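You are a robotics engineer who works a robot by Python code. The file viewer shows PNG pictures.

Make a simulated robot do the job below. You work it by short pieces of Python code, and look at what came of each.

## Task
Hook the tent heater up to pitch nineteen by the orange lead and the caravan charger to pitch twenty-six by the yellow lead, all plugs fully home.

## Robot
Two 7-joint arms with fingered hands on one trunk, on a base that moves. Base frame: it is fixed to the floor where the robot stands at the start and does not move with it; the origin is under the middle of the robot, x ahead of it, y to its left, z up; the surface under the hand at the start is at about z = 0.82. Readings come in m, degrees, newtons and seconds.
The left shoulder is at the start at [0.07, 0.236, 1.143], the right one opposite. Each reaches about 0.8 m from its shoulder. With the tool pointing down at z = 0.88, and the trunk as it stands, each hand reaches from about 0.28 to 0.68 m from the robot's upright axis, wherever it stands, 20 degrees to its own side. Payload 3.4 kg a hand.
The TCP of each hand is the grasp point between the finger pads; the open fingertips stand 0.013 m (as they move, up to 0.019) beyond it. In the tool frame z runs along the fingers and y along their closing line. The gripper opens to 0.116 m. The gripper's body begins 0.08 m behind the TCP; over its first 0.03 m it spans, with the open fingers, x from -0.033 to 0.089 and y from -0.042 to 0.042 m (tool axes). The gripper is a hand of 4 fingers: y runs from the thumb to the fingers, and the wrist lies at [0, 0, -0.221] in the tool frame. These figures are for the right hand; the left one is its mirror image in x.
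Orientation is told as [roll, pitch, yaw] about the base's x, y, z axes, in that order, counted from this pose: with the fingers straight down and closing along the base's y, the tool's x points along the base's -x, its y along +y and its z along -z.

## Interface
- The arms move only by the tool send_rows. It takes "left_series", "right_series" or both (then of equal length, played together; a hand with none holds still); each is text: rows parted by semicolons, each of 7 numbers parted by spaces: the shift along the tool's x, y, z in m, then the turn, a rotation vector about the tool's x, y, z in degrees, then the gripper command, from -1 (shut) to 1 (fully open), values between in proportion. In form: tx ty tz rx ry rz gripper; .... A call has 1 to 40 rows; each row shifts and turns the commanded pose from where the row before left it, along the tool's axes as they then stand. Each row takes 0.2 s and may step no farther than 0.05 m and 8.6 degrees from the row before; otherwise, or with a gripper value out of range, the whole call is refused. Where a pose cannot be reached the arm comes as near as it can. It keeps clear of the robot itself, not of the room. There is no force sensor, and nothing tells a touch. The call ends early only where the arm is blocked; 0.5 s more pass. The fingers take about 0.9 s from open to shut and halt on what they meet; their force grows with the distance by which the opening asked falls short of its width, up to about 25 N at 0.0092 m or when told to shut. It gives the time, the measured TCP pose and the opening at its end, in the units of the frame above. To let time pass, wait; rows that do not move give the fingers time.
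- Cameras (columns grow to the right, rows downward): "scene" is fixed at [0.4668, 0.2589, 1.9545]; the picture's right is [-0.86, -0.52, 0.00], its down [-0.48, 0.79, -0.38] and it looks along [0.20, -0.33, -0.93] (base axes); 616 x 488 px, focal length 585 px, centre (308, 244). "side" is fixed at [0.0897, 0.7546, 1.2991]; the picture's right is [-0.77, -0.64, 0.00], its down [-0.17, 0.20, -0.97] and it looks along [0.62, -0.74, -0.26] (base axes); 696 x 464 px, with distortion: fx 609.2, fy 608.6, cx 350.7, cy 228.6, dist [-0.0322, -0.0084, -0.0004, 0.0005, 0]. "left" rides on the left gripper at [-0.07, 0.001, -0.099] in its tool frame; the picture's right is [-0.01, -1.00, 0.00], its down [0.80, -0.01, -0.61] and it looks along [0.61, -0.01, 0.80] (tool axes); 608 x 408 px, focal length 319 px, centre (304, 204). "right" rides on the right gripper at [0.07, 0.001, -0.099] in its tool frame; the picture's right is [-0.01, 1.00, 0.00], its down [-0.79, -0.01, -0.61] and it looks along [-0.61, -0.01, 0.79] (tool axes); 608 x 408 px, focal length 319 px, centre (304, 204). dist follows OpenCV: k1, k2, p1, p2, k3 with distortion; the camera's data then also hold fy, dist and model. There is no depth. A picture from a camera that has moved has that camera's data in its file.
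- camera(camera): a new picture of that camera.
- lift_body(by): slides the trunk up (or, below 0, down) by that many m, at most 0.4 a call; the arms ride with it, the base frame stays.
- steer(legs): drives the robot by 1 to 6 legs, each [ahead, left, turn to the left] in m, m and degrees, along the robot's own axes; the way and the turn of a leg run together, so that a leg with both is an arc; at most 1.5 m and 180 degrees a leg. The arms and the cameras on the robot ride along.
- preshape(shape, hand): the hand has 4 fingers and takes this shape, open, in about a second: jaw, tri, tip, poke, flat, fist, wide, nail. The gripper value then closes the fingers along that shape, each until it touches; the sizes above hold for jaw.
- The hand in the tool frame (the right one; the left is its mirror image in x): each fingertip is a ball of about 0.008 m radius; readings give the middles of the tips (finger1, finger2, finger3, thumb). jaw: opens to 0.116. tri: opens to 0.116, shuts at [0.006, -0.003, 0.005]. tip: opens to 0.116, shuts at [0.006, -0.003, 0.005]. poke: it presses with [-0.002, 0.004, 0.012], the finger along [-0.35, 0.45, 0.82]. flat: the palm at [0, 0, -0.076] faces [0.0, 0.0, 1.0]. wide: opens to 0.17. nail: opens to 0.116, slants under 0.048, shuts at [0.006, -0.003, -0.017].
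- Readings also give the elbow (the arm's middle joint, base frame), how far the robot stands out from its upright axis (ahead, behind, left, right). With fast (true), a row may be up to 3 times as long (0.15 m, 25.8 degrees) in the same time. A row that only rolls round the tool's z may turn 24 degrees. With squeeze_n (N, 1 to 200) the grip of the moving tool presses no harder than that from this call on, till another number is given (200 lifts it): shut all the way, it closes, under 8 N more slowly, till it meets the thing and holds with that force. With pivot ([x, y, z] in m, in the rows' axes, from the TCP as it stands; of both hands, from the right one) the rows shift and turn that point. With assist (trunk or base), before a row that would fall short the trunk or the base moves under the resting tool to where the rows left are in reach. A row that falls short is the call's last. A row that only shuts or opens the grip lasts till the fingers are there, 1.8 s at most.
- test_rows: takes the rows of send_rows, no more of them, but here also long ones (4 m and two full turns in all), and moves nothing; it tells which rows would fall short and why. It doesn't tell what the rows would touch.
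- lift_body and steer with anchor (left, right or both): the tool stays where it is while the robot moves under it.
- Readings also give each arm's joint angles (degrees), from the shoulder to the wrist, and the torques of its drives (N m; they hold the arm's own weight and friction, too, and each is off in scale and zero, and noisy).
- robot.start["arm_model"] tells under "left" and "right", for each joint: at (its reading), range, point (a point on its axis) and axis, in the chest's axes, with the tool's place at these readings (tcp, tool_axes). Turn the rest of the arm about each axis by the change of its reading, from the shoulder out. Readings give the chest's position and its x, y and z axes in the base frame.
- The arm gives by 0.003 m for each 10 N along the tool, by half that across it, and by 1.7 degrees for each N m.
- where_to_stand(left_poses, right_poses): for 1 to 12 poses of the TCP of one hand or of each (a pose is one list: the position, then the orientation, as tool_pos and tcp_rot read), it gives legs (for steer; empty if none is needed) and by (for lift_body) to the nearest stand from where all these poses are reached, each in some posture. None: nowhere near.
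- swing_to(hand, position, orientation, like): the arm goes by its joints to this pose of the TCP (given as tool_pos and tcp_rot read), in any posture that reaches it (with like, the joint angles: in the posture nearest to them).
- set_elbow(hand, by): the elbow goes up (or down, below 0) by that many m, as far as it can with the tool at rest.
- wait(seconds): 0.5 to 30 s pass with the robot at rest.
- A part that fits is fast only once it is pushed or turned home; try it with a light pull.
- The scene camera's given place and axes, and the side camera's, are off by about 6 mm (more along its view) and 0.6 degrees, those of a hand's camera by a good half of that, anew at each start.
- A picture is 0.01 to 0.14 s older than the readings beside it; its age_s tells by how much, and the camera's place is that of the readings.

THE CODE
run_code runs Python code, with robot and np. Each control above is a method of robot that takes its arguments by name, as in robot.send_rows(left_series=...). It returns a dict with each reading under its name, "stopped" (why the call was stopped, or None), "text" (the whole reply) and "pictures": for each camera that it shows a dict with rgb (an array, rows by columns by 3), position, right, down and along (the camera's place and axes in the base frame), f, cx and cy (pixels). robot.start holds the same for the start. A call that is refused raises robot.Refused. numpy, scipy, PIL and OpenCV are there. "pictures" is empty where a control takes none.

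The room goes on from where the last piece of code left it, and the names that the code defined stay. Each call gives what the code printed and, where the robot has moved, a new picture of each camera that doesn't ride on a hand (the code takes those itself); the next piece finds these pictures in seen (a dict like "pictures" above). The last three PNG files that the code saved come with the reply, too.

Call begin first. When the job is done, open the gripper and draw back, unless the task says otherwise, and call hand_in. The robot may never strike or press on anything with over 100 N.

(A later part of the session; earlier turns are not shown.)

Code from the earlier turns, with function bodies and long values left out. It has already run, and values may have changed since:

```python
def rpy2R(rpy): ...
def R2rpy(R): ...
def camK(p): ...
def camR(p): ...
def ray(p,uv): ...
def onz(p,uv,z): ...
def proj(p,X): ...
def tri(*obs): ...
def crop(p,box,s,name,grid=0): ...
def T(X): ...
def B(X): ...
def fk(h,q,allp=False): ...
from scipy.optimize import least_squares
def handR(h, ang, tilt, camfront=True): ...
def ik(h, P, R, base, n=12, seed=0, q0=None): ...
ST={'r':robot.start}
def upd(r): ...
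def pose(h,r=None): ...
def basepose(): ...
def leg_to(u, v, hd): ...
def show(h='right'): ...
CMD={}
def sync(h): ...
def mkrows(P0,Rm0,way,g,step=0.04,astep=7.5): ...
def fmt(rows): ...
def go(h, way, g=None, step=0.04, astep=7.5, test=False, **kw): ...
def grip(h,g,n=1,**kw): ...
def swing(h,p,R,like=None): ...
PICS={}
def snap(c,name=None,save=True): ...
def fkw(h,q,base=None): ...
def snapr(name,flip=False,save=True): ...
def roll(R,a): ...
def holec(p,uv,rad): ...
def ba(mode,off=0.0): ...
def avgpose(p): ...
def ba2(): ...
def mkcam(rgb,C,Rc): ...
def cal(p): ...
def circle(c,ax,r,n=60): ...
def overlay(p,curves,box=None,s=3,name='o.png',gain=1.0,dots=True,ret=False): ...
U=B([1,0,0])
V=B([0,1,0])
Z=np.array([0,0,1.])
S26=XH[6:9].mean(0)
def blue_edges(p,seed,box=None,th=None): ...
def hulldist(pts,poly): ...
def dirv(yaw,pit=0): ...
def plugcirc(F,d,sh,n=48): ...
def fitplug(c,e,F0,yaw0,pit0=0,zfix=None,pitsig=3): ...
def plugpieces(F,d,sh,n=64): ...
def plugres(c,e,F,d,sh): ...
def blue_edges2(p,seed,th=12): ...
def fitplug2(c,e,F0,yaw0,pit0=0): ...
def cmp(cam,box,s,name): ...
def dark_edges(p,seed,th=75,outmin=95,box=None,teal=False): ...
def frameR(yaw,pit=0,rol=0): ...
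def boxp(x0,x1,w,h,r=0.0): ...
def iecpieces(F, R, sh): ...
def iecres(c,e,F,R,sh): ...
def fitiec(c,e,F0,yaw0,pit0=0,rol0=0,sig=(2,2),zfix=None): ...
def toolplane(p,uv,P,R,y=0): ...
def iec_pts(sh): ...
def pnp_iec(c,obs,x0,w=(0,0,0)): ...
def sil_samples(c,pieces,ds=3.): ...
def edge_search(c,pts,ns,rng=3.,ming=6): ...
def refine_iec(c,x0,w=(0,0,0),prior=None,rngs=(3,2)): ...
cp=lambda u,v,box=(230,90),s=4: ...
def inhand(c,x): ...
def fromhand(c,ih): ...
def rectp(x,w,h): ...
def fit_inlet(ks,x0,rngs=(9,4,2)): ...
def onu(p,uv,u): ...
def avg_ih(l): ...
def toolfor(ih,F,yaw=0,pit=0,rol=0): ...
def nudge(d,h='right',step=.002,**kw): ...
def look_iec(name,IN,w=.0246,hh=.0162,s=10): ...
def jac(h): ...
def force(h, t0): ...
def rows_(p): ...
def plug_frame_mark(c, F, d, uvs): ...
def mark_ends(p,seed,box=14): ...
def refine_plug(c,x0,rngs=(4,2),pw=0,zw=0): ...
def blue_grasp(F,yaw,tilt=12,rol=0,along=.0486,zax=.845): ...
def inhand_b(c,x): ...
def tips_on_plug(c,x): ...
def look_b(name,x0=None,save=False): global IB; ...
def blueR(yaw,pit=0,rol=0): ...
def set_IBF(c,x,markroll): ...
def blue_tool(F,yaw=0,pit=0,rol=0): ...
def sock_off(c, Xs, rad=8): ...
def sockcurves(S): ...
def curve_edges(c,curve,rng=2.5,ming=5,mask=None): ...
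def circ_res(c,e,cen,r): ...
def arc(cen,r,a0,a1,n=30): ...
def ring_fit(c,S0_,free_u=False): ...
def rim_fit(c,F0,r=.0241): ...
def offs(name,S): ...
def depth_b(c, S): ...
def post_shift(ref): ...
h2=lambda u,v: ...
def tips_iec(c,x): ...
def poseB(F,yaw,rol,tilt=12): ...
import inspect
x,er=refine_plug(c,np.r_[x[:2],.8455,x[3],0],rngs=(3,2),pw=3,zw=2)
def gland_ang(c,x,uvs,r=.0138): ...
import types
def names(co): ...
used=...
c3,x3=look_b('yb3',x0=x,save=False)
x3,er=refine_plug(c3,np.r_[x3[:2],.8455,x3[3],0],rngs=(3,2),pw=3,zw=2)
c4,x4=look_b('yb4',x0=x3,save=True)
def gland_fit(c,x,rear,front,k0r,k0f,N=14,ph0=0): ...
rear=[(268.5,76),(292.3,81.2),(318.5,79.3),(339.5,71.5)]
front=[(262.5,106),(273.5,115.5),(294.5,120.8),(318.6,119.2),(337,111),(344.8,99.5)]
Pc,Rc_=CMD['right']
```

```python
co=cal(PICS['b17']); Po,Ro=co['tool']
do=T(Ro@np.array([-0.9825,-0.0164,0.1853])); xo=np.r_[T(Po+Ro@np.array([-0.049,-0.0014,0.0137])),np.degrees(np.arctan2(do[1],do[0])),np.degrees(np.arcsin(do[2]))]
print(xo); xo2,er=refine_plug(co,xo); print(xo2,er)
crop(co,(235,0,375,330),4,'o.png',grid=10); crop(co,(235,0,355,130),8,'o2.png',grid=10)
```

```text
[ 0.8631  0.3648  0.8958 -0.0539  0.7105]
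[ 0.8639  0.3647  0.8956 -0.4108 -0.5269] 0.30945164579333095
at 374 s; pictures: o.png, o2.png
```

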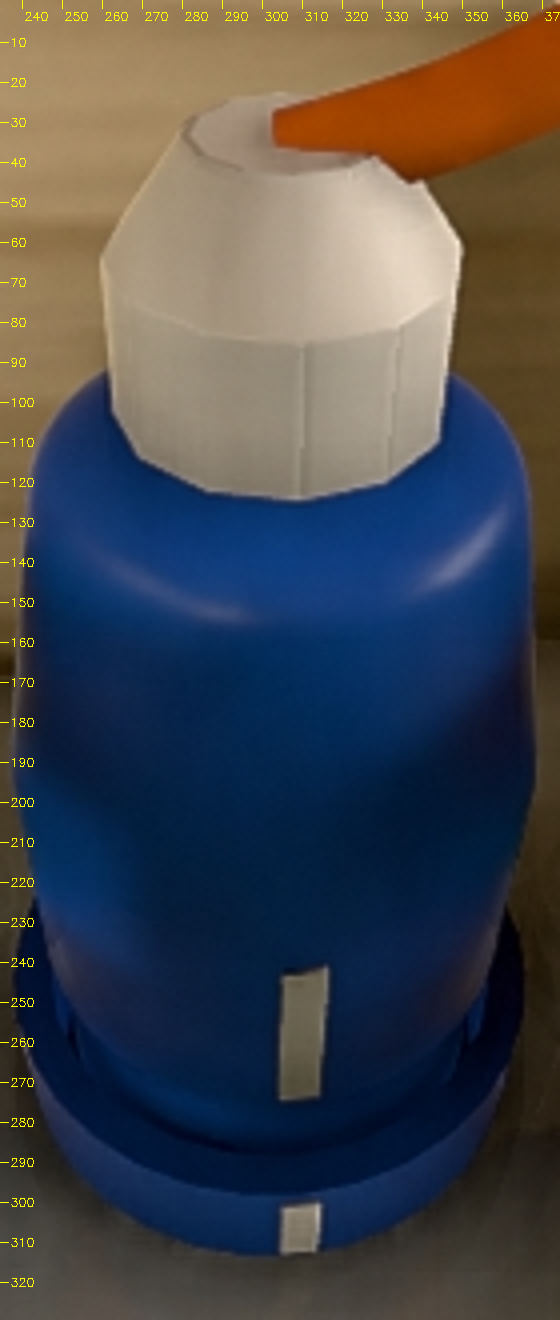

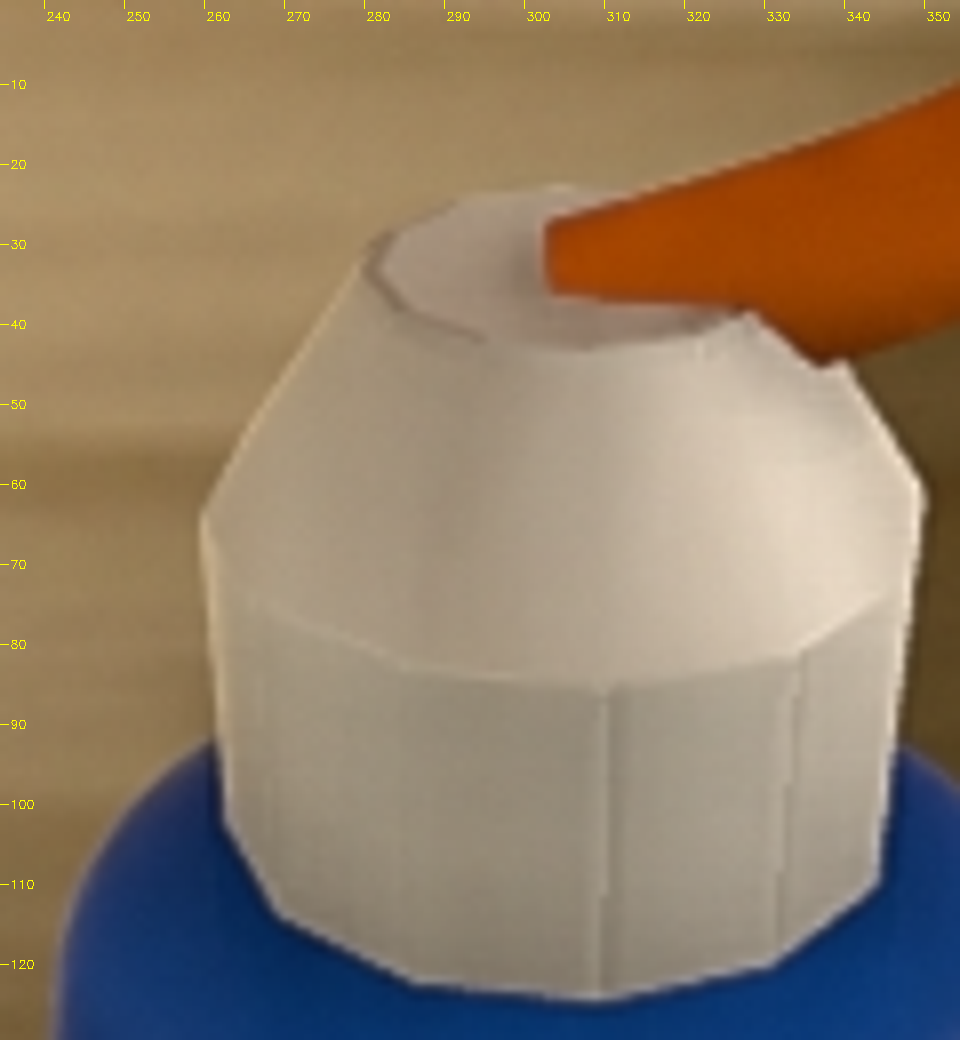

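```python
print(gland_fit(co,xo2,[(285,82.8),(310.3,85.5),(334,81),(346,73.5)],[(269,114),(286,122.3),(309.3,124.5),(331,120.2),(344.5,109.5)],-1,-2,12))
IB=inhand_b(c4,x4); IBF=set_IBF(c4,x4,92.7); print(IBF.round(3))
way=[blue_tool((0.89,0.06,0.905),-15,0,-80),blue_tool((0.85,0.09,0.915),-10,0,-55),blue_tool((0.83,0.12,0.92),-5,0,-30)]
rest=[blue_tool((0.81,0.17,0.92),0,0,-10),blue_tool((0.80,0.22,0.905),0,0,0),blue_tool((0.80,0.2795,0.894),0,0,0),blue_tool((0.866,0.2795,0.894),0,0,0)]
print(go('right',way+rest,test=True))
q=np.array(ST['r']['right_joint angles'])
for P_,R_ in way+rest:
    s_=ik('right',B(P_),R_,(0.15,0.298,41.6,1.175),n=1,q0=q); print(P_.round(3),s_); q=s_[0][1] if s_ else q
```

```text
(array([-0.1442,  0.0125,  0.0997,  0.0881, -0.0003, -0.    ]), np.float64(0.5137907393027554))
[[-0.975  0.223 -0.024]
 [ 0.016  0.18   0.984]
 [ 0.223  0.958 -0.179]]
every row is in reach
right fingertips at the last pose, as now bent (base frame): [[0.85, 0.0, 0.921], [0.882, -0.021, 0.923], [0.877, -0.031, 0.864], [0.845, -0.01, 0.867]]
[0.841 0.072 0.909] [(30.0, array([ 30., 103., -51.,  91., -89.,  62., 142.]), array([ 0.53, -0.04,  1.22]))]
[0.8   0.097 0.918] [(26.0, array([ 26., 121., -66., 101., -38.,  32., 105.]), array([ 0.49, -0.05,  1.29]))]
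[0.779 0.121 0.922] [(29.0, array([ 27., 118., -79.,  96.,  17.,  42.,  51.]), array([ 0.49, -0.05,  1.27]))]
[0.759 0.166 0.921] [(37.0, array([ 14., 110., -76.,  91.,  40.,  61.,  32.]), array([ 0.53, -0.04,  1.24]))]
[0.749 0.216 0.905] [(46.0, array([  9., 101., -70.,  92.,  48.,  64.,  25.]), array([ 0.54, -0.03,  1.2 ]))]
[0.749 0.276 0.894] [(49.0, array([  8.,  96., -63.,  95.,  47.,  53.,  24.]), array([ 0.55, -0.03,  1.18]))]
[0.815 0.276 0.894] [(61.0, array([  9.,  86., -53.,  78.,  30.,  53.,  42.]), array([ 0.56, -0.02,  1.14]))]
at 374 s; pictures: scene, side
```

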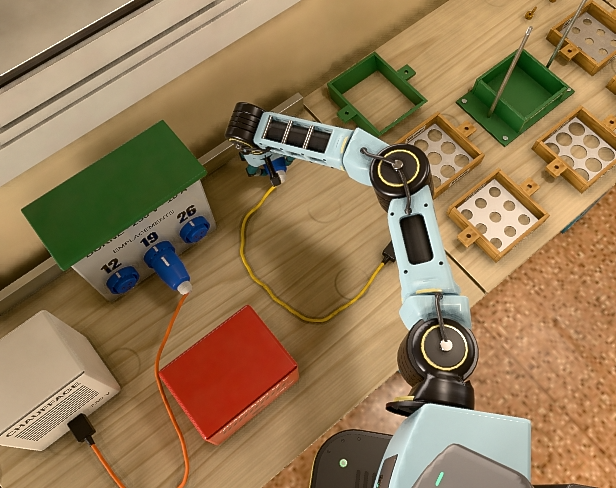

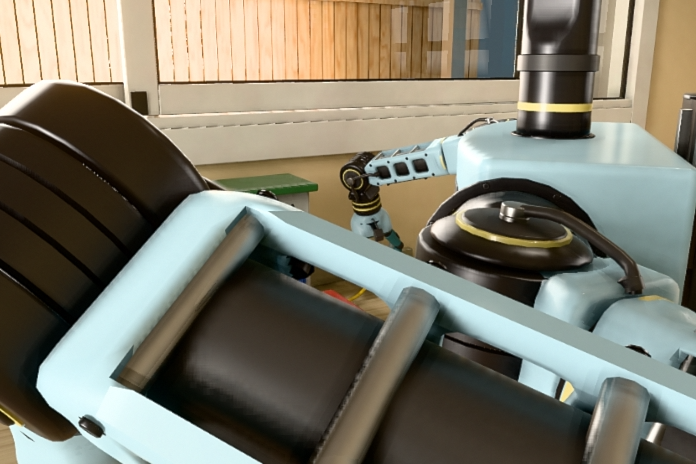

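```python
go('right',way,step=.012,astep=4); show()
c6,x6=look_b('yb6',save=True)
```

```text
err mm [ 0.3 -0.2 -0.3] deg [-0.13  0.05 -0.03]
right T [0.7796 0.1208 0.9216] z [ 0.287  0.717 -0.636] x [-0.955  0.265 -0.132] open 0.0419 q [113.0, 127.0, -117.7, 97.3, -58.1, 56.8, 100.8] elbow [ 0.418 -0.093  1.109] base [ 0.15   0.298 41.6  ] chest z 1.1755 t 378.7
yb6 [ 0.8304  0.1193  0.9192 -5.2584 -0.0791] 0.26 mark [(-11.7, 0.0538), (-29.5, 0.0534)] tips [[67.7, 28.3, -5.5], [30.7, 30.7, 3.6], [31.1, -31.2, 4.6], [69.2, -27.1, -5.3]] ih [-48.6   1.1  15.3] [-0.975  0.013  0.222]
at 379 s; pictures: scene, side, yb6.png
```

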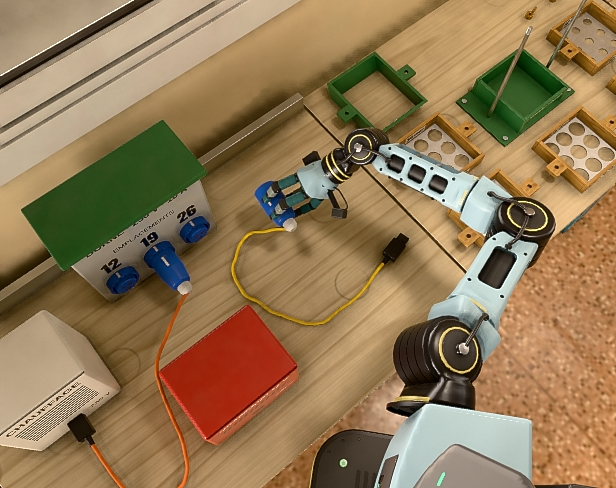

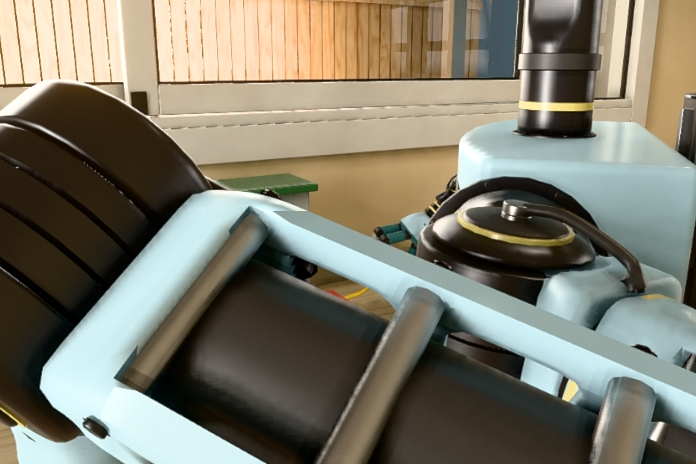

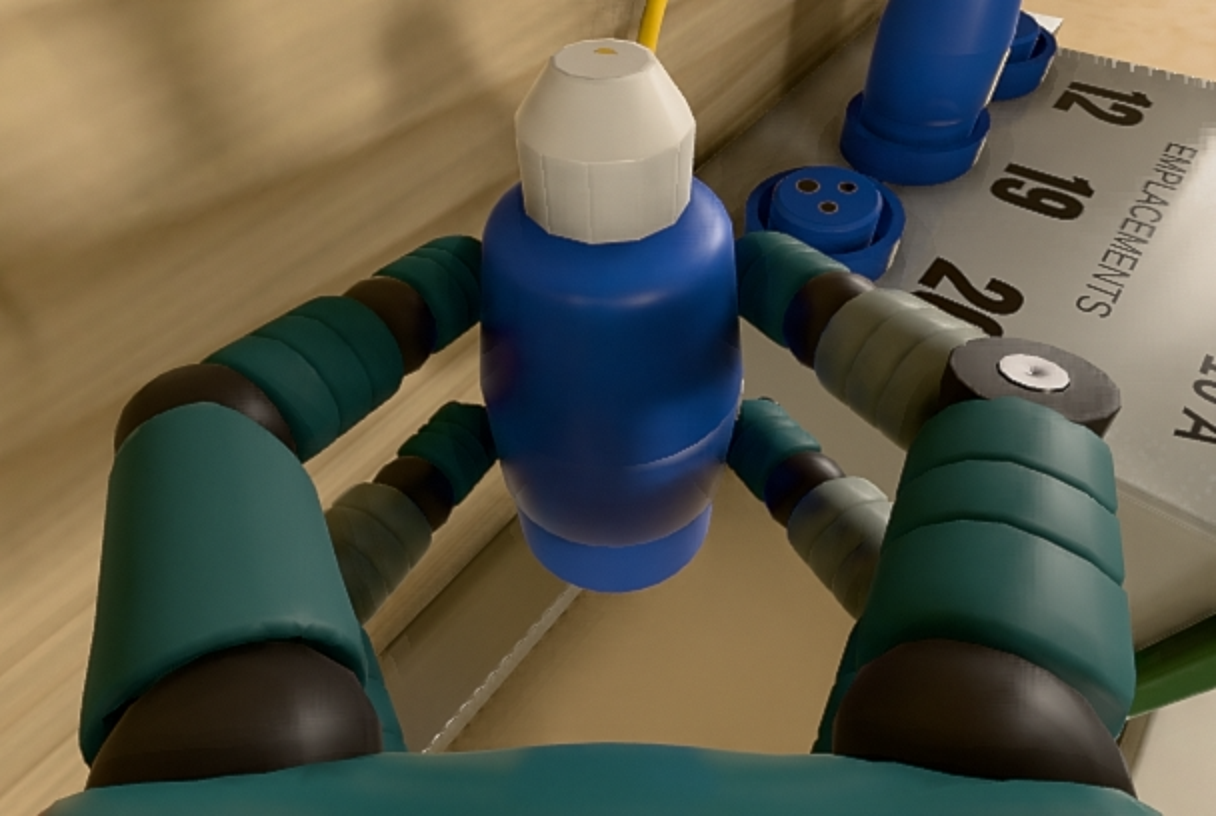

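```python
way=[blue_tool((0.82,0.13,1.0),0,0,-20),blue_tool((0.80,0.19,1.03),0,0,-5),blue_tool((0.795,0.28,1.01),0,0,0)]
print(go('right',way,test=True))
go('right',way,step=.015,astep=4); show()
c7,x7=look_b('yb7',save=True)
```

```text
every row is in reach
right fingertips at the last pose, as now bent (base frame): [[0.784, 0.024, 1.036], [0.816, 0.004, 1.04], [0.81, -0.007, 0.98], [0.779, 0.014, 0.983]]
err mm [-0.3  0.4 -0.8] deg [ 0.17  0.27 -0.04]
right T [0.7439 0.2763 1.0097] z [ 0.223  0.959 -0.177] x [-0.975  0.223 -0.019] open 0.0419 q [130.0, 130.3, -132.0, 111.5, -41.3, 46.2, 100.0] elbow [ 0.421 -0.073  1.056] base [ 0.15   0.298 41.6  ] chest z 1.176 t 383.8
yb7 [ 0.7953  0.2803  1.0081 -0.161  -0.1957] 0.25 mark [(-9.7, 0.07), (-34.5, 0.052)] tips [[67.8, 27.8, -3.3], [30.3, 29.8, 3.9], [31.9, -31.5, 3.9], [68.4, -27.1, -4.7]] ih [-48.7   0.8  15.2] [-0.975  0.017  0.22 ]
at 384 s; pictures: scene, side, yb7.png
```

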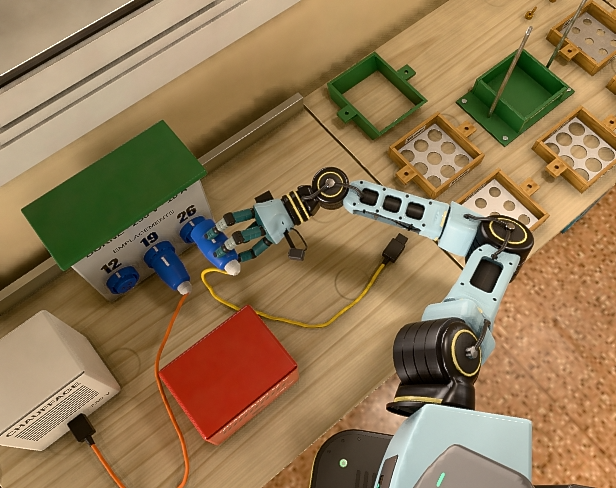

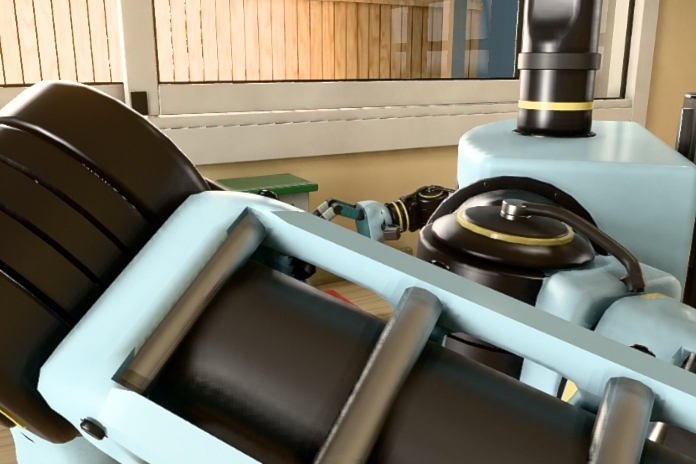

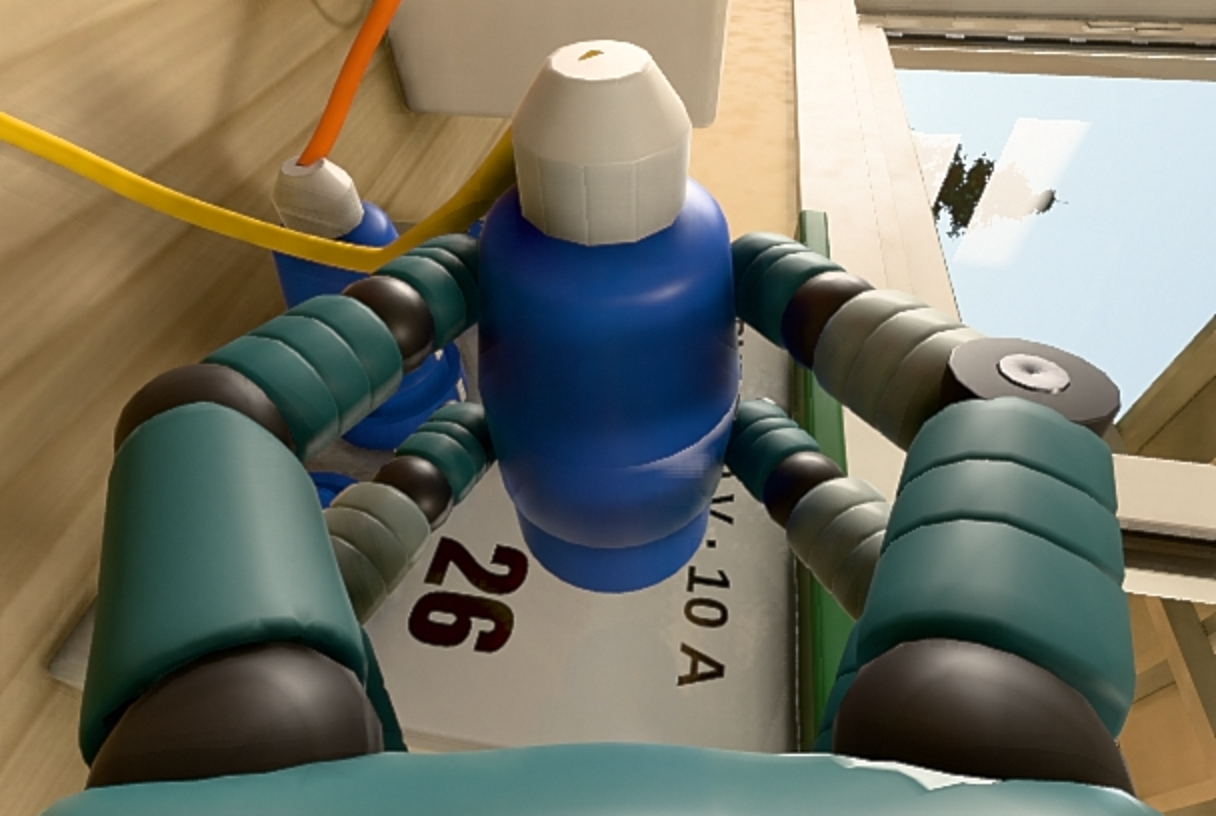

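```python
IB=inhand_b(c7,x7)
way=[blue_tool((0.81,0.28,0.97),0,0,0),blue_tool((0.815,0.2795,0.894),0,0,0)]
go('right',way,step=.012,astep=4); show()
c8,x8=look_b('yb8',save=True)
overlay(c8,sockcurves(S26),box=(200,150,420,370),s=4,name='o.png',gain=1.5)
```

```text
err mm [2.1 0.1 0.5] deg [-0.16 -0.27  0.16]
right T [0.7662 0.2757 0.8952] z [ 0.221  0.958 -0.18 ] x [-0.975  0.22  -0.03 ] open 0.0419 q [156.7, 146.8, -146.6, 92.0, -61.2, 61.8, 92.3] elbow [0.418 0.002 0.964] base [ 0.15   0.298 41.6  ] chest z 1.1769 t 386.6
yb8 [ 0.8172  0.2787  0.8942 -0.1142  0.3836] 0.3 mark [(-6.0, 0.0468), (-58.8, 0.052)] tips [[68.4, 27.9, -3.4], [30.9, 29.8, 3.8], [32.5, -31.5, 3.8], [68.5, -26.7, -3.2]] ih [-49.3   0.9  15.2] [-0.976  0.018  0.219]
at 387 s; pictures: scene, side, yb8.png, o.png
```

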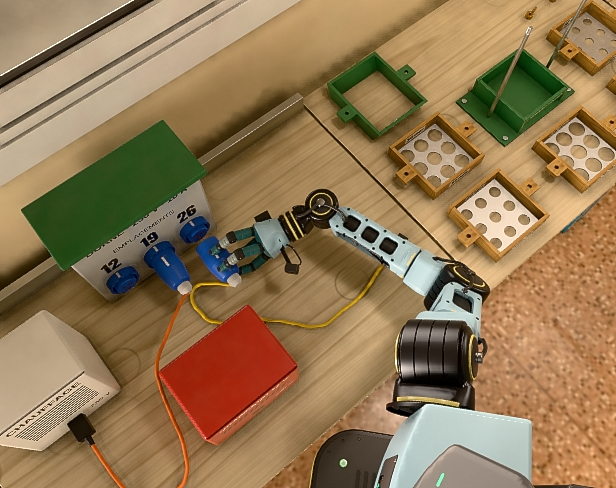

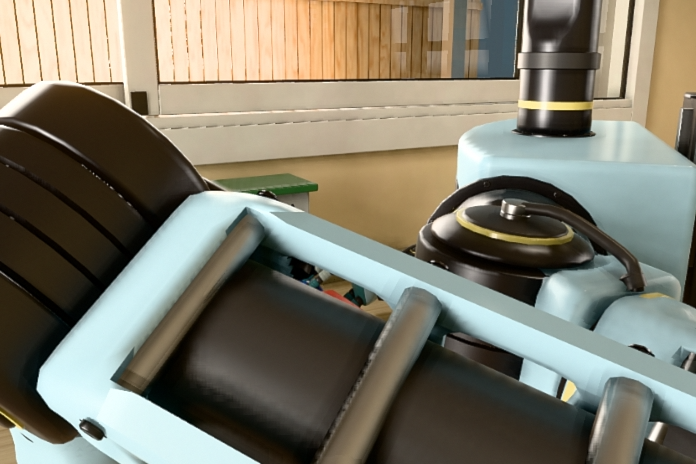

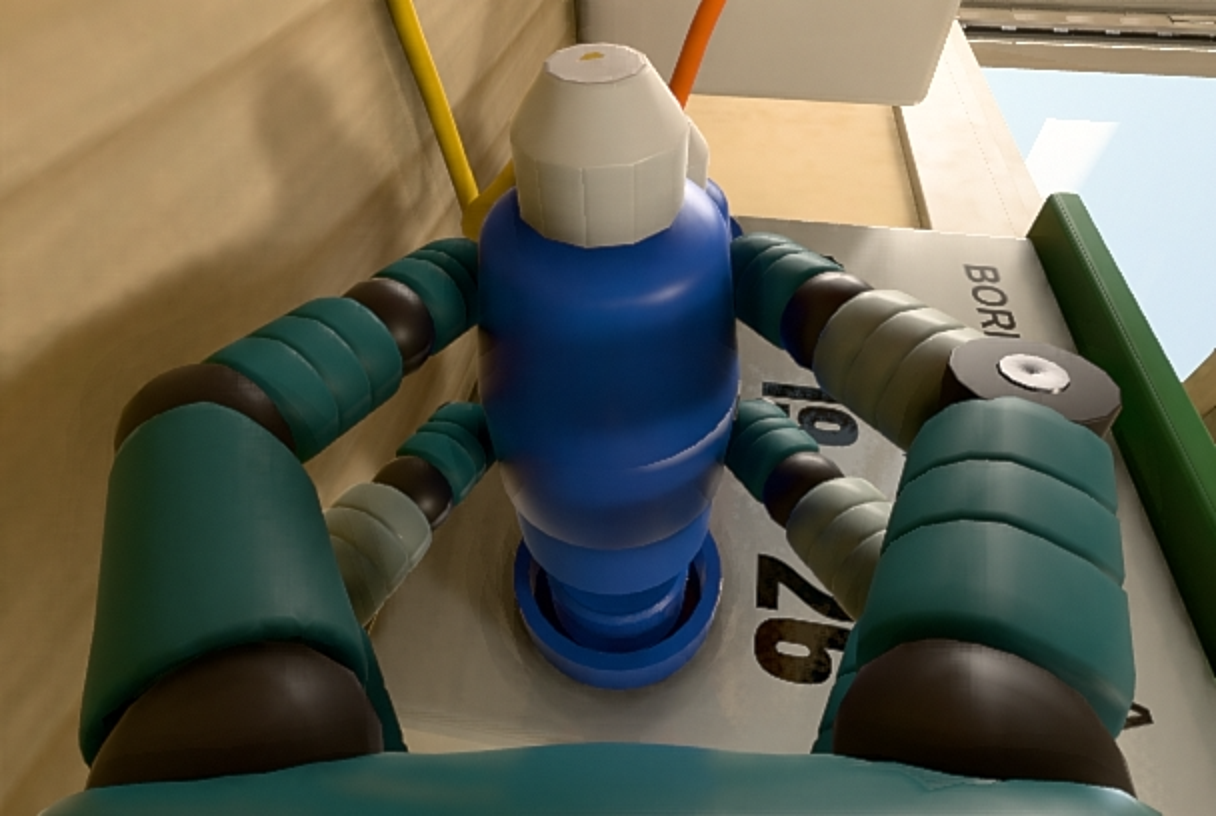

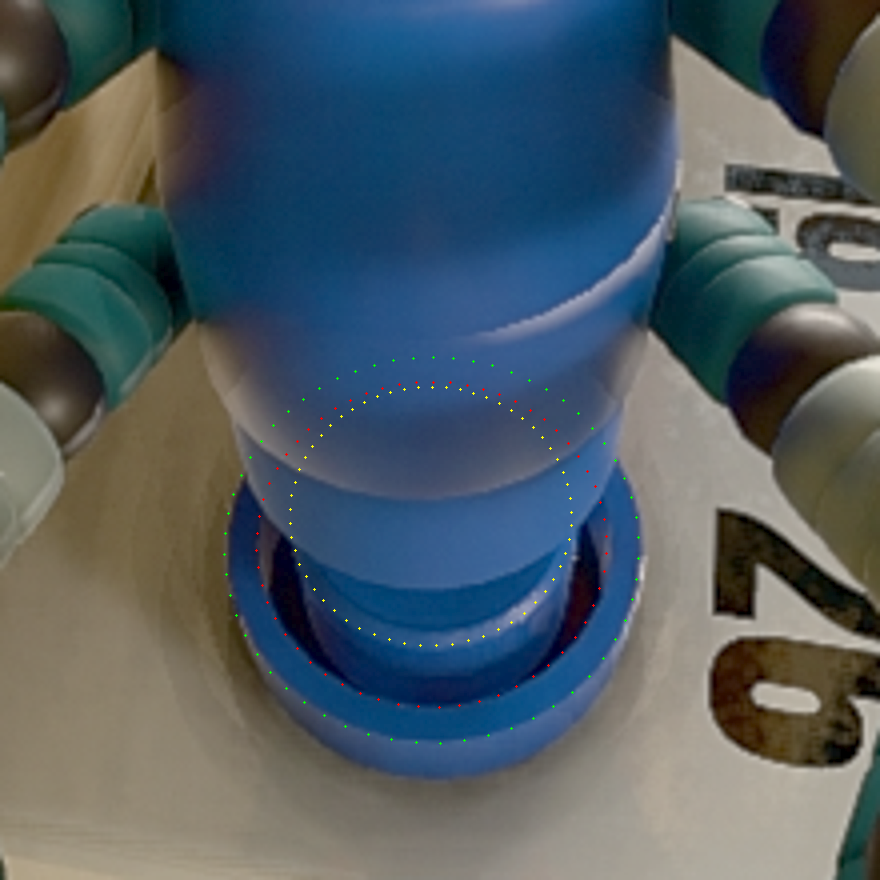

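```python
upd(robot.set_elbow(hand='right',by=0.14)); show(); sync('right')
c9,x9=look_b('yb9',save=False)
crop(c9,(245,10,365,140),8,'o.png',grid=10)
```

```text
right T [0.7666 0.2756 0.8947] z [ 0.221  0.958 -0.18 ] x [-0.975  0.22  -0.03 ] open 0.0419 q [156.7, 146.7, -146.7, 91.9, -61.2, 61.8, 92.2] elbow [0.418 0.002 0.964] base [ 0.15   0.298 41.6  ] chest z 1.1769 t 387.5
yb9 [ 0.8175  0.2786  0.8937 -0.2745  0.4302] 0.27 mark [(-24.8, 0.071), (-31.2, 0.0557)] tips [[68.3, 27.9, -3.3], [30.8, 29.8, 3.8], [32.4, -31.4, 3.8], [68.4, -26.7, -3.1]] ih [-49.3   0.8  15.1] [-0.976  0.019  0.216]
at 387 s; pictures: scene, side, o.png
```

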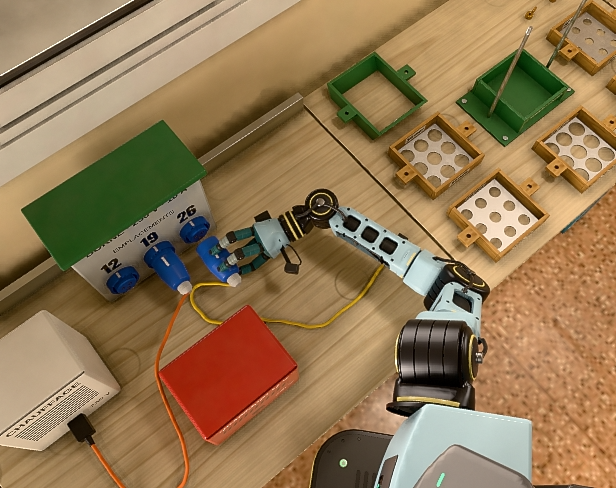

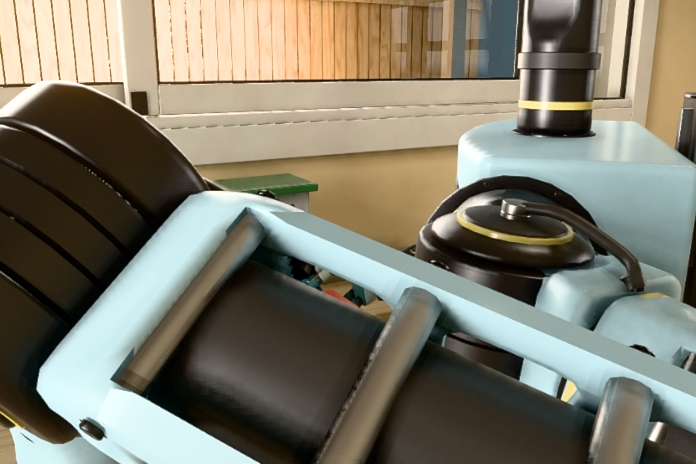

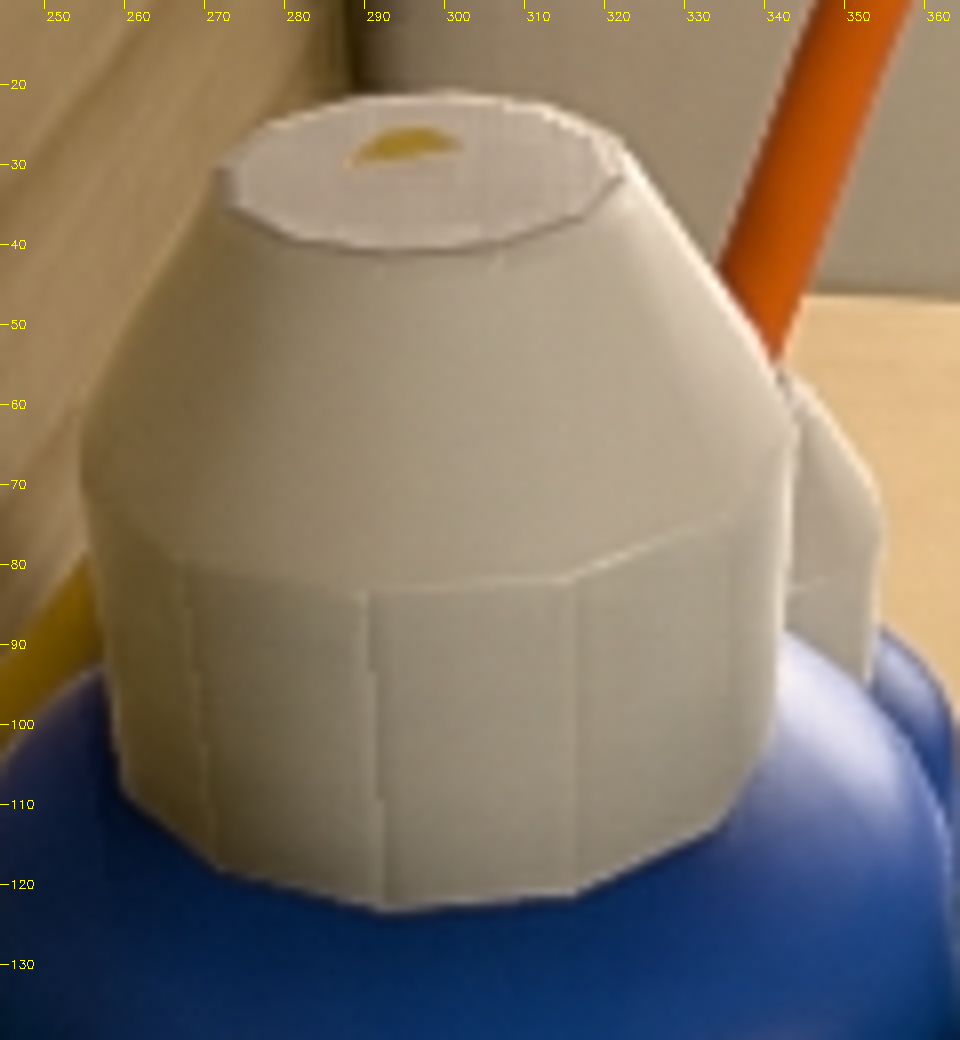

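```python
rear=[(267,79.3),(290.2,83.7),(316,82),(336.3,73.6)]; front=[(260,108.5),(271.5,118),(292.3,123.2),(316.3,121.2),(334.5,112.8)]
print(gland_fit(c9,x9,rear,front,-1,-2,12,ph0=-90))
print(go('right',[blue_tool((0.868,0.2795,0.894),0,0,0)],test=True,step=.01))
r=robot.set_elbow(hand='right',by=0.05); upd(r); print(r['text'][:600]); show()
```

```text
(array([-88.6002,   0.0126,   0.1001,   0.0884,  -0.    ,  -0.0001]), np.float64(0.18776953243022304))
right hand would fall short: row 6 (row 6: joint 1, 2, 3 at its end (1 is at the shoulder); short by 0.007 m and 0.0 degrees; another posture of the arm reaches the last pose; with assist the robot looks for a place from which the rows are in reach)
right fingertips at the last pose, as now bent (base frame): [[0.849, -0.002, 0.919], [0.881, -0.022, 0.923], [0.876, -0.032, 0.863], [0.845, -0.011, 0.866]]
time: 388.4
left_tool_pos: [0.3789, 0.6141, 1.1098]
left_tcp_rot: [-48.8, 0.1, 60.6]
left_opening: 0.0932
left_shape: jaw
left_fingertips: [[-0.0187, 0.055, 0.0048], [0.0188, 0.0544, 0.0053], [0.0194, -0.0536, 0.0046], [-0.0184, -0.054, 0.0049]]
left_joint angles: [96.2, 140.8, -72.5, 143.1, -40.1, 72.5, -47.5]
left_joint torques: [-2.38, -0.59, 3.93, -1.93, 0.43, -0.44, -0.05]
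left_elbow: [-0.0337, 0.5823, 1.1645]
right_tool_pos: [0.8146, -0.0032, 0.8948]
right_tcp_rot: [79.6, -1.7, -32.8]
right_opening: 0.0419
right_shape: jaw
right_fingertips: [[0.0186, 0.0275, 0.0034], [-0.0195, 0.0301, 0.
right T [0.7666 0.2756 0.8948] z [ 0.223  0.958 -0.18 ] x [-0.975  0.221 -0.03 ] open 0.0419 q [156.7, 146.7, -146.6, 91.9, -61.2, 61.8, 92.2] elbow [0.418 0.002 0.964] base [ 0.15   0.298 41.6  ] chest z 1.1769 t 388.4
at 388 s; pictures: scene, side
```

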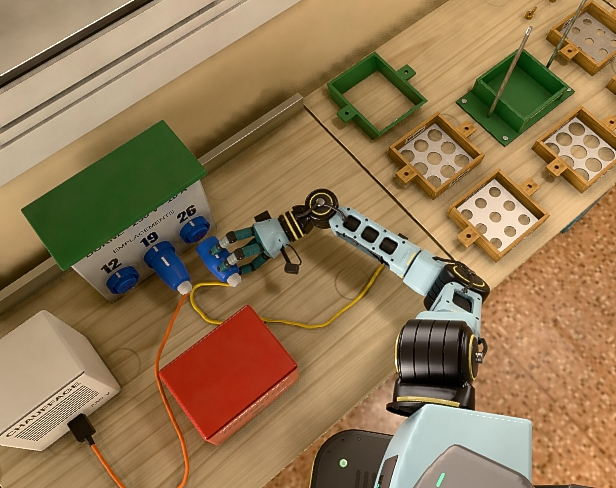

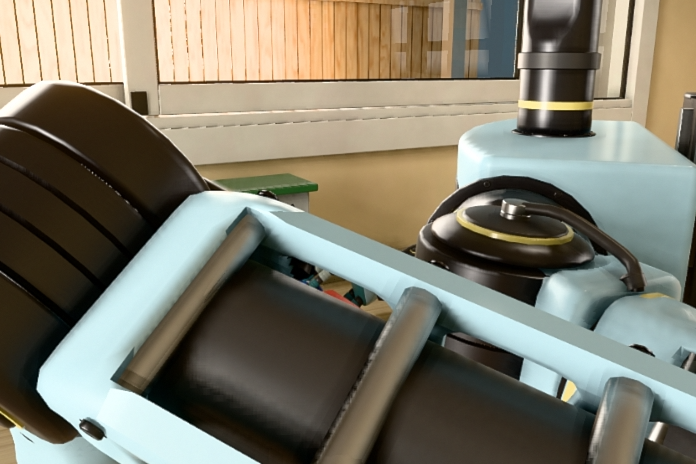

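```python
print([l for l in r['text'].split('\n') if ':' not in l[:25] or 'elbow' in l])
IB=inhand_b(c9,x9); IBF=set_IBF(c9,x9,1.4)
go('right',[blue_tool((0.80,0.275,0.93),0,0,0),blue_tool((0.795,0.27,1.01),0,0,0)],step=.012); show()
r=robot.set_elbow(hand='right',by=0.2); upd(r); show(); sync('right')
print([l for l in r['text'].split('\n') if ':' not in l[:25] or 'elbow' in l])
```

```text
['left_elbow: [-0.0337, 0.5823, 1.1645]', 'right_elbow: [0.3938, -0.1414, 0.964]', 'right hand out of reach, approached as far as the arm can: row 1', 'trunk travel left (down, up): [-0.683, 0.257]']
err mm [-3.6  0.8 -0.4] deg [ 0.11  0.4  -0.02]
right T [0.74   0.2668 1.0104] z [ 0.215  0.964 -0.158] x [-0.976  0.216 -0.009] open 0.0418 q [131.2, 133.2, -131.4, 110.8, -41.7, 49.6, 99.8] elbow [ 0.412 -0.074  1.05 ] base [ 0.15   0.298 41.6  ] chest z 1.1772 t 391.2
right T [0.7401 0.2661 1.0104] z [ 0.215  0.964 -0.158] x [-0.976  0.216 -0.009] open 0.0418 q [40.5, 114.2, -81.5, 110.8, 37.3, 47.8, 40.0] elbow [ 0.491 -0.063  1.243] base [ 0.15   0.298 41.6  ] chest z 1.176 t 393.3
['left_elbow: [-0.0305, 0.5828, 1.1627]', 'right_elbow: [0.44, -0.227, 1.243]', 'trunk travel left (down, up): [-0.683, 0.257]']
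at 393 s; pictures: scene, side
```

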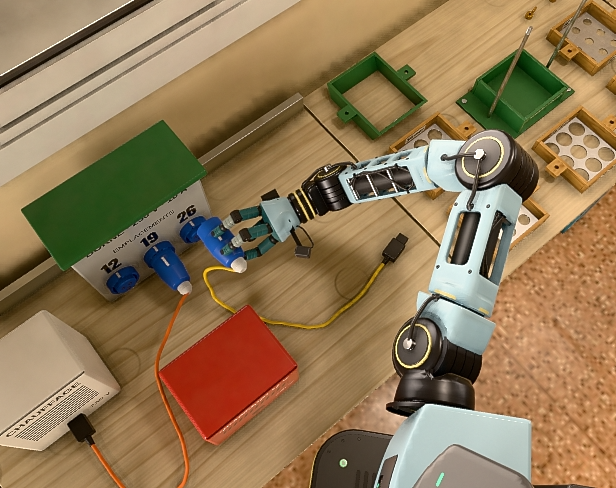

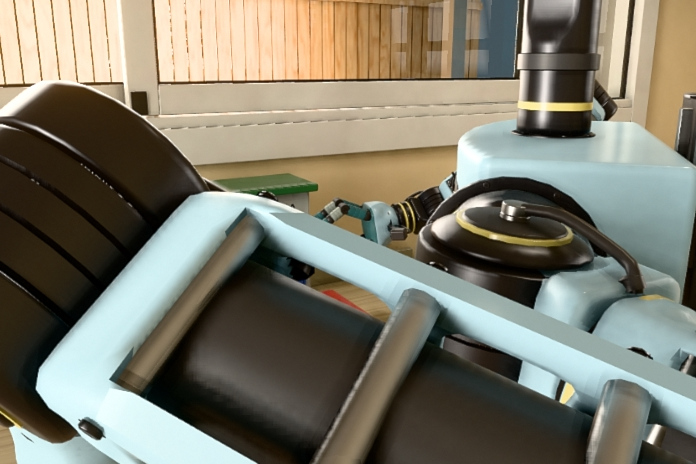

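```python
go('right',[blue_tool((0.81,0.278,0.96),0,0,0),blue_tool((0.818,0.2795,0.894),0,0,0)],step=.012); show()
if ST['r']['right_joint angles'][0]>60:
    upd(robot.set_elbow(hand='right',by=0.08)); show()
AOFF=-80
def arc(cen,r,a0,a1,n=30):
    a=np.radians(np.linspace(a0,a1,n)+AOFF); return cen+r*(np.outer(np.cos(a),Z)+np.outer(np.sin(a),V))
go('right',[blue_tool((0.829,0.2795,0.894),0,0,0)],step=.004); show()
tr0=np.array(ST['r']['right_joint torques'])
xs=[];ibs=[]
for i in range(3):
    c10,x10=look_b('yb10_%d'%i,save=False); ibs.append(IB)
IB=(np.mean([b[0] for b in ibs],0),np.mean([b[1] for b in ibs],0)); IB0=IB[0].copy()
for i in range(3): d,cc=offs('yb11_%d'%i,S26)
Sf,_=ring_fit(cc,S26,True); Ff,_=rim_fit(cc,T(cc['tool'][0]+cc['tool'][1]@IB0)); print(Sf,Ff,ring_fit(cc,S26,False))
overlay(cc,[arc(B(Sf)+.0084*U,.0261,-90,90),arc(B(Sf)+.0083*U,.0309,-110,110),arc(B(Sf)+.0243*U,.0309,-60,60),arc(B(Ff),.0241,-80,80)],box=(235,230,385,350),s=7,name='o.png',gain=1.5)
```

```text
err mm [2.7 1.3 1.3] deg [ 0.11  0.4  -0.02]
right T [0.7693 0.2768 0.8961] z [ 0.215  0.964 -0.158] x [-0.976  0.216 -0.009] open 0.0418 q [37.0, 92.5, -87.5, 89.8, 40.5, 52.9, 30.4] elbow [ 0.547 -0.032  1.161] base [ 0.15   0.298 41.6  ] chest z 1.176 t 396.1
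err mm [4.  1.8 0.1] deg [ 0.11  0.4  -0.02]
right T [0.7816 0.2772 0.8949] z [ 0.215  0.964 -0.158] x [-0.976  0.216 -0.009] open 0.0418 q [37.4, 91.0, -86.7, 86.7, 38.9, 53.5, 32.8] elbow [ 0.55  -0.03   1.157] base [ 0.15   0.298 41.6  ] chest z 1.176 t 397.1
yb10_0 [ 0.8335  0.279   0.8939 -0.173  -0.0964] 0.26 mark [(-10.7, 0.0625), (-32.0, 0.0562)] tips [[68.1, 28.2, -3.9], [30.6, 29.9, 3.0], [32.6, -31.4, 3.0], [68.5, -26.4, -3.7]] ih [-49.4   0.9  14.2] [-0.977  0.024  0.213]
yb10_1 [ 0.8335  0.279   0.8939 -0.1819 -0.1   ] 0.27 mark [(-10.4, 0.0623), (-32.0, 0.0561)] tips [[68.1, 28.2, -3.9], [30.6, 29.9, 3.0], [32.6, -31.4, 3.0], [68.5, -26.4, -3.7]] ih [-49.4   0.9  14.2] [-0.977  0.023  0.213]
yb10_2 [ 0.8335  0.279   0.8939 -0.1311 -0.109 ] 0.29 mark [(-10.9, 0.0626), (-32.0, 0.0563)] tips [[68.2, 28.2, -3.9], [30.6, 29.9, 3.0], [32.6, -31.4, 3.0], [68.6, -26.4, -3.7]] ih [-49.4   0.9  14.3] [-0.977  0.023  0.214]
yb11_0 diff [10.1  1.3  1.1] 0.12 0.11 F [0. 0. 0.]
yb11_1 diff [10.1  1.3  1.1] 0.13 0.1 F [0. 0. 0.]
yb11_2 diff [10.2  1.3  1.1] 0.13 0.11 F [0. 0. 0.]
[0.8436 0.2801 0.8951] [0.8335 0.2788 0.894 ] (array([0.8438, 0.2802, 0.895 ]), np.float64(0.1254807511799315))
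at 397 s; pictures: scene, side, o.png
```

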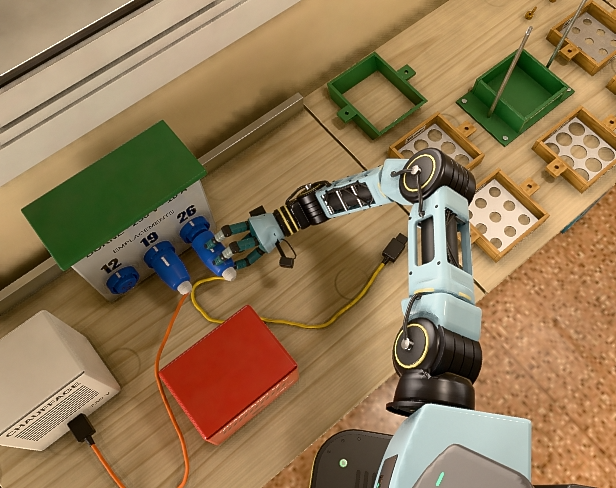

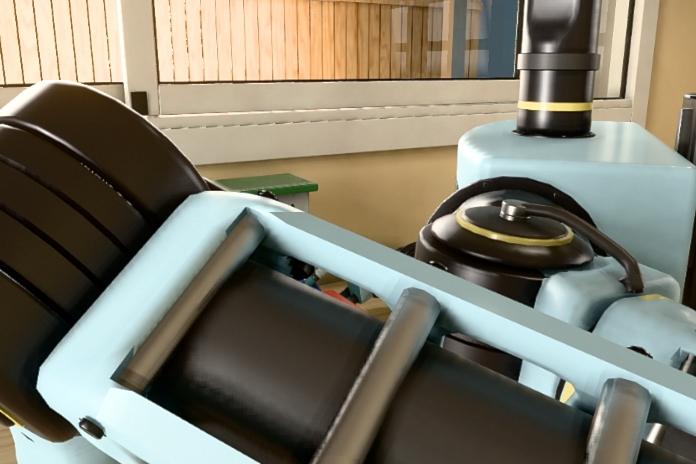

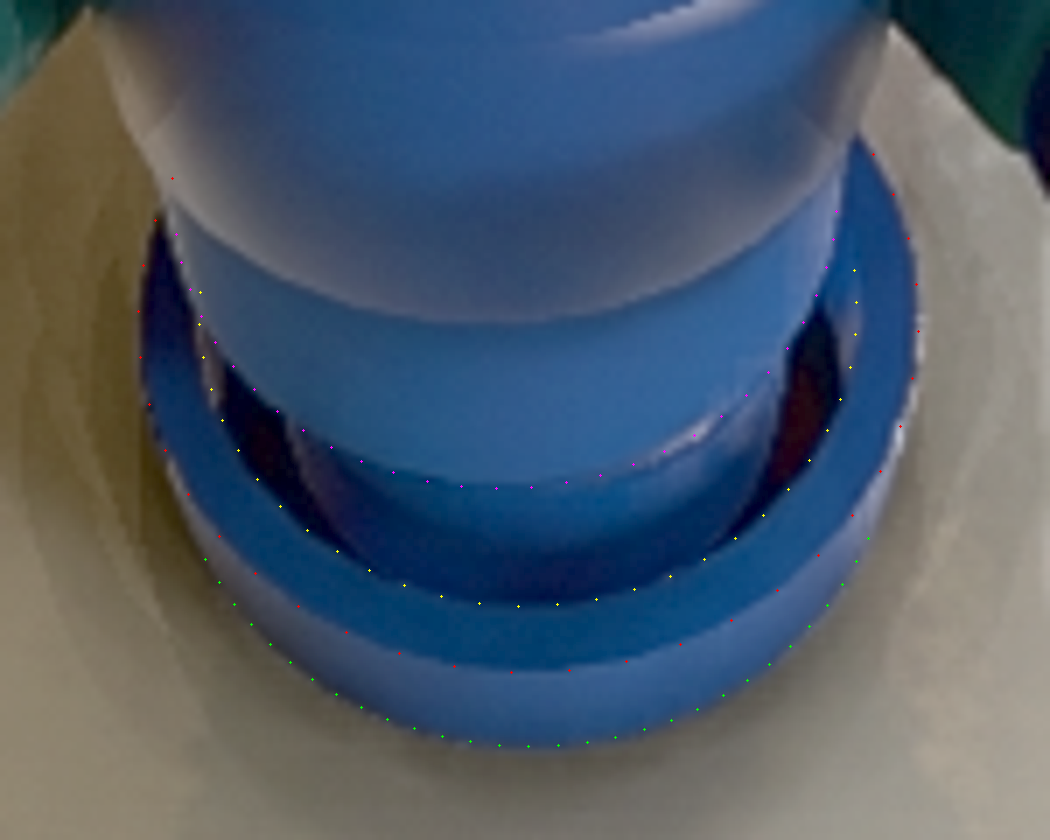

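```python
nudge([6.5,1.3,1.1])
for i in range(3): d,cc=offs('yb12_%d'%i,S26)
c12,x12=look_b('yb12',save=False)
crop(c12,(245,10,365,140),8,'o.png',grid=10)
```

```text
err mm [ 2.7 -0.4  0.1] deg [ 0.11  0.4  -0.02]
yb12_0 diff [4.1 1.3 0.1] 0.12 0.14 F [-0.  -0.3  0.2]
yb12_1 diff [4.1 1.3 0.1] 0.12 0.13 F [-0.  -0.3  0.2]
yb12_2 diff [4.1 1.3 0.1] 0.13 0.12 F [-0.  -0.3  0.2]
yb12 [ 0.839   0.2796  0.8935 -0.3882 -0.2889] 0.37 mark [(-7.2, 0.0467), (-58.7, 0.0515)] tips [[68.6, 28.1, -3.5], [31.1, 29.9, 3.4], [32.8, -31.4, 3.3], [68.8, -26.5, -3.3]] ih [-49.7   0.8  14.5] [-0.978  0.02   0.21 ]
at 398 s; pictures: scene, side, o.png
```

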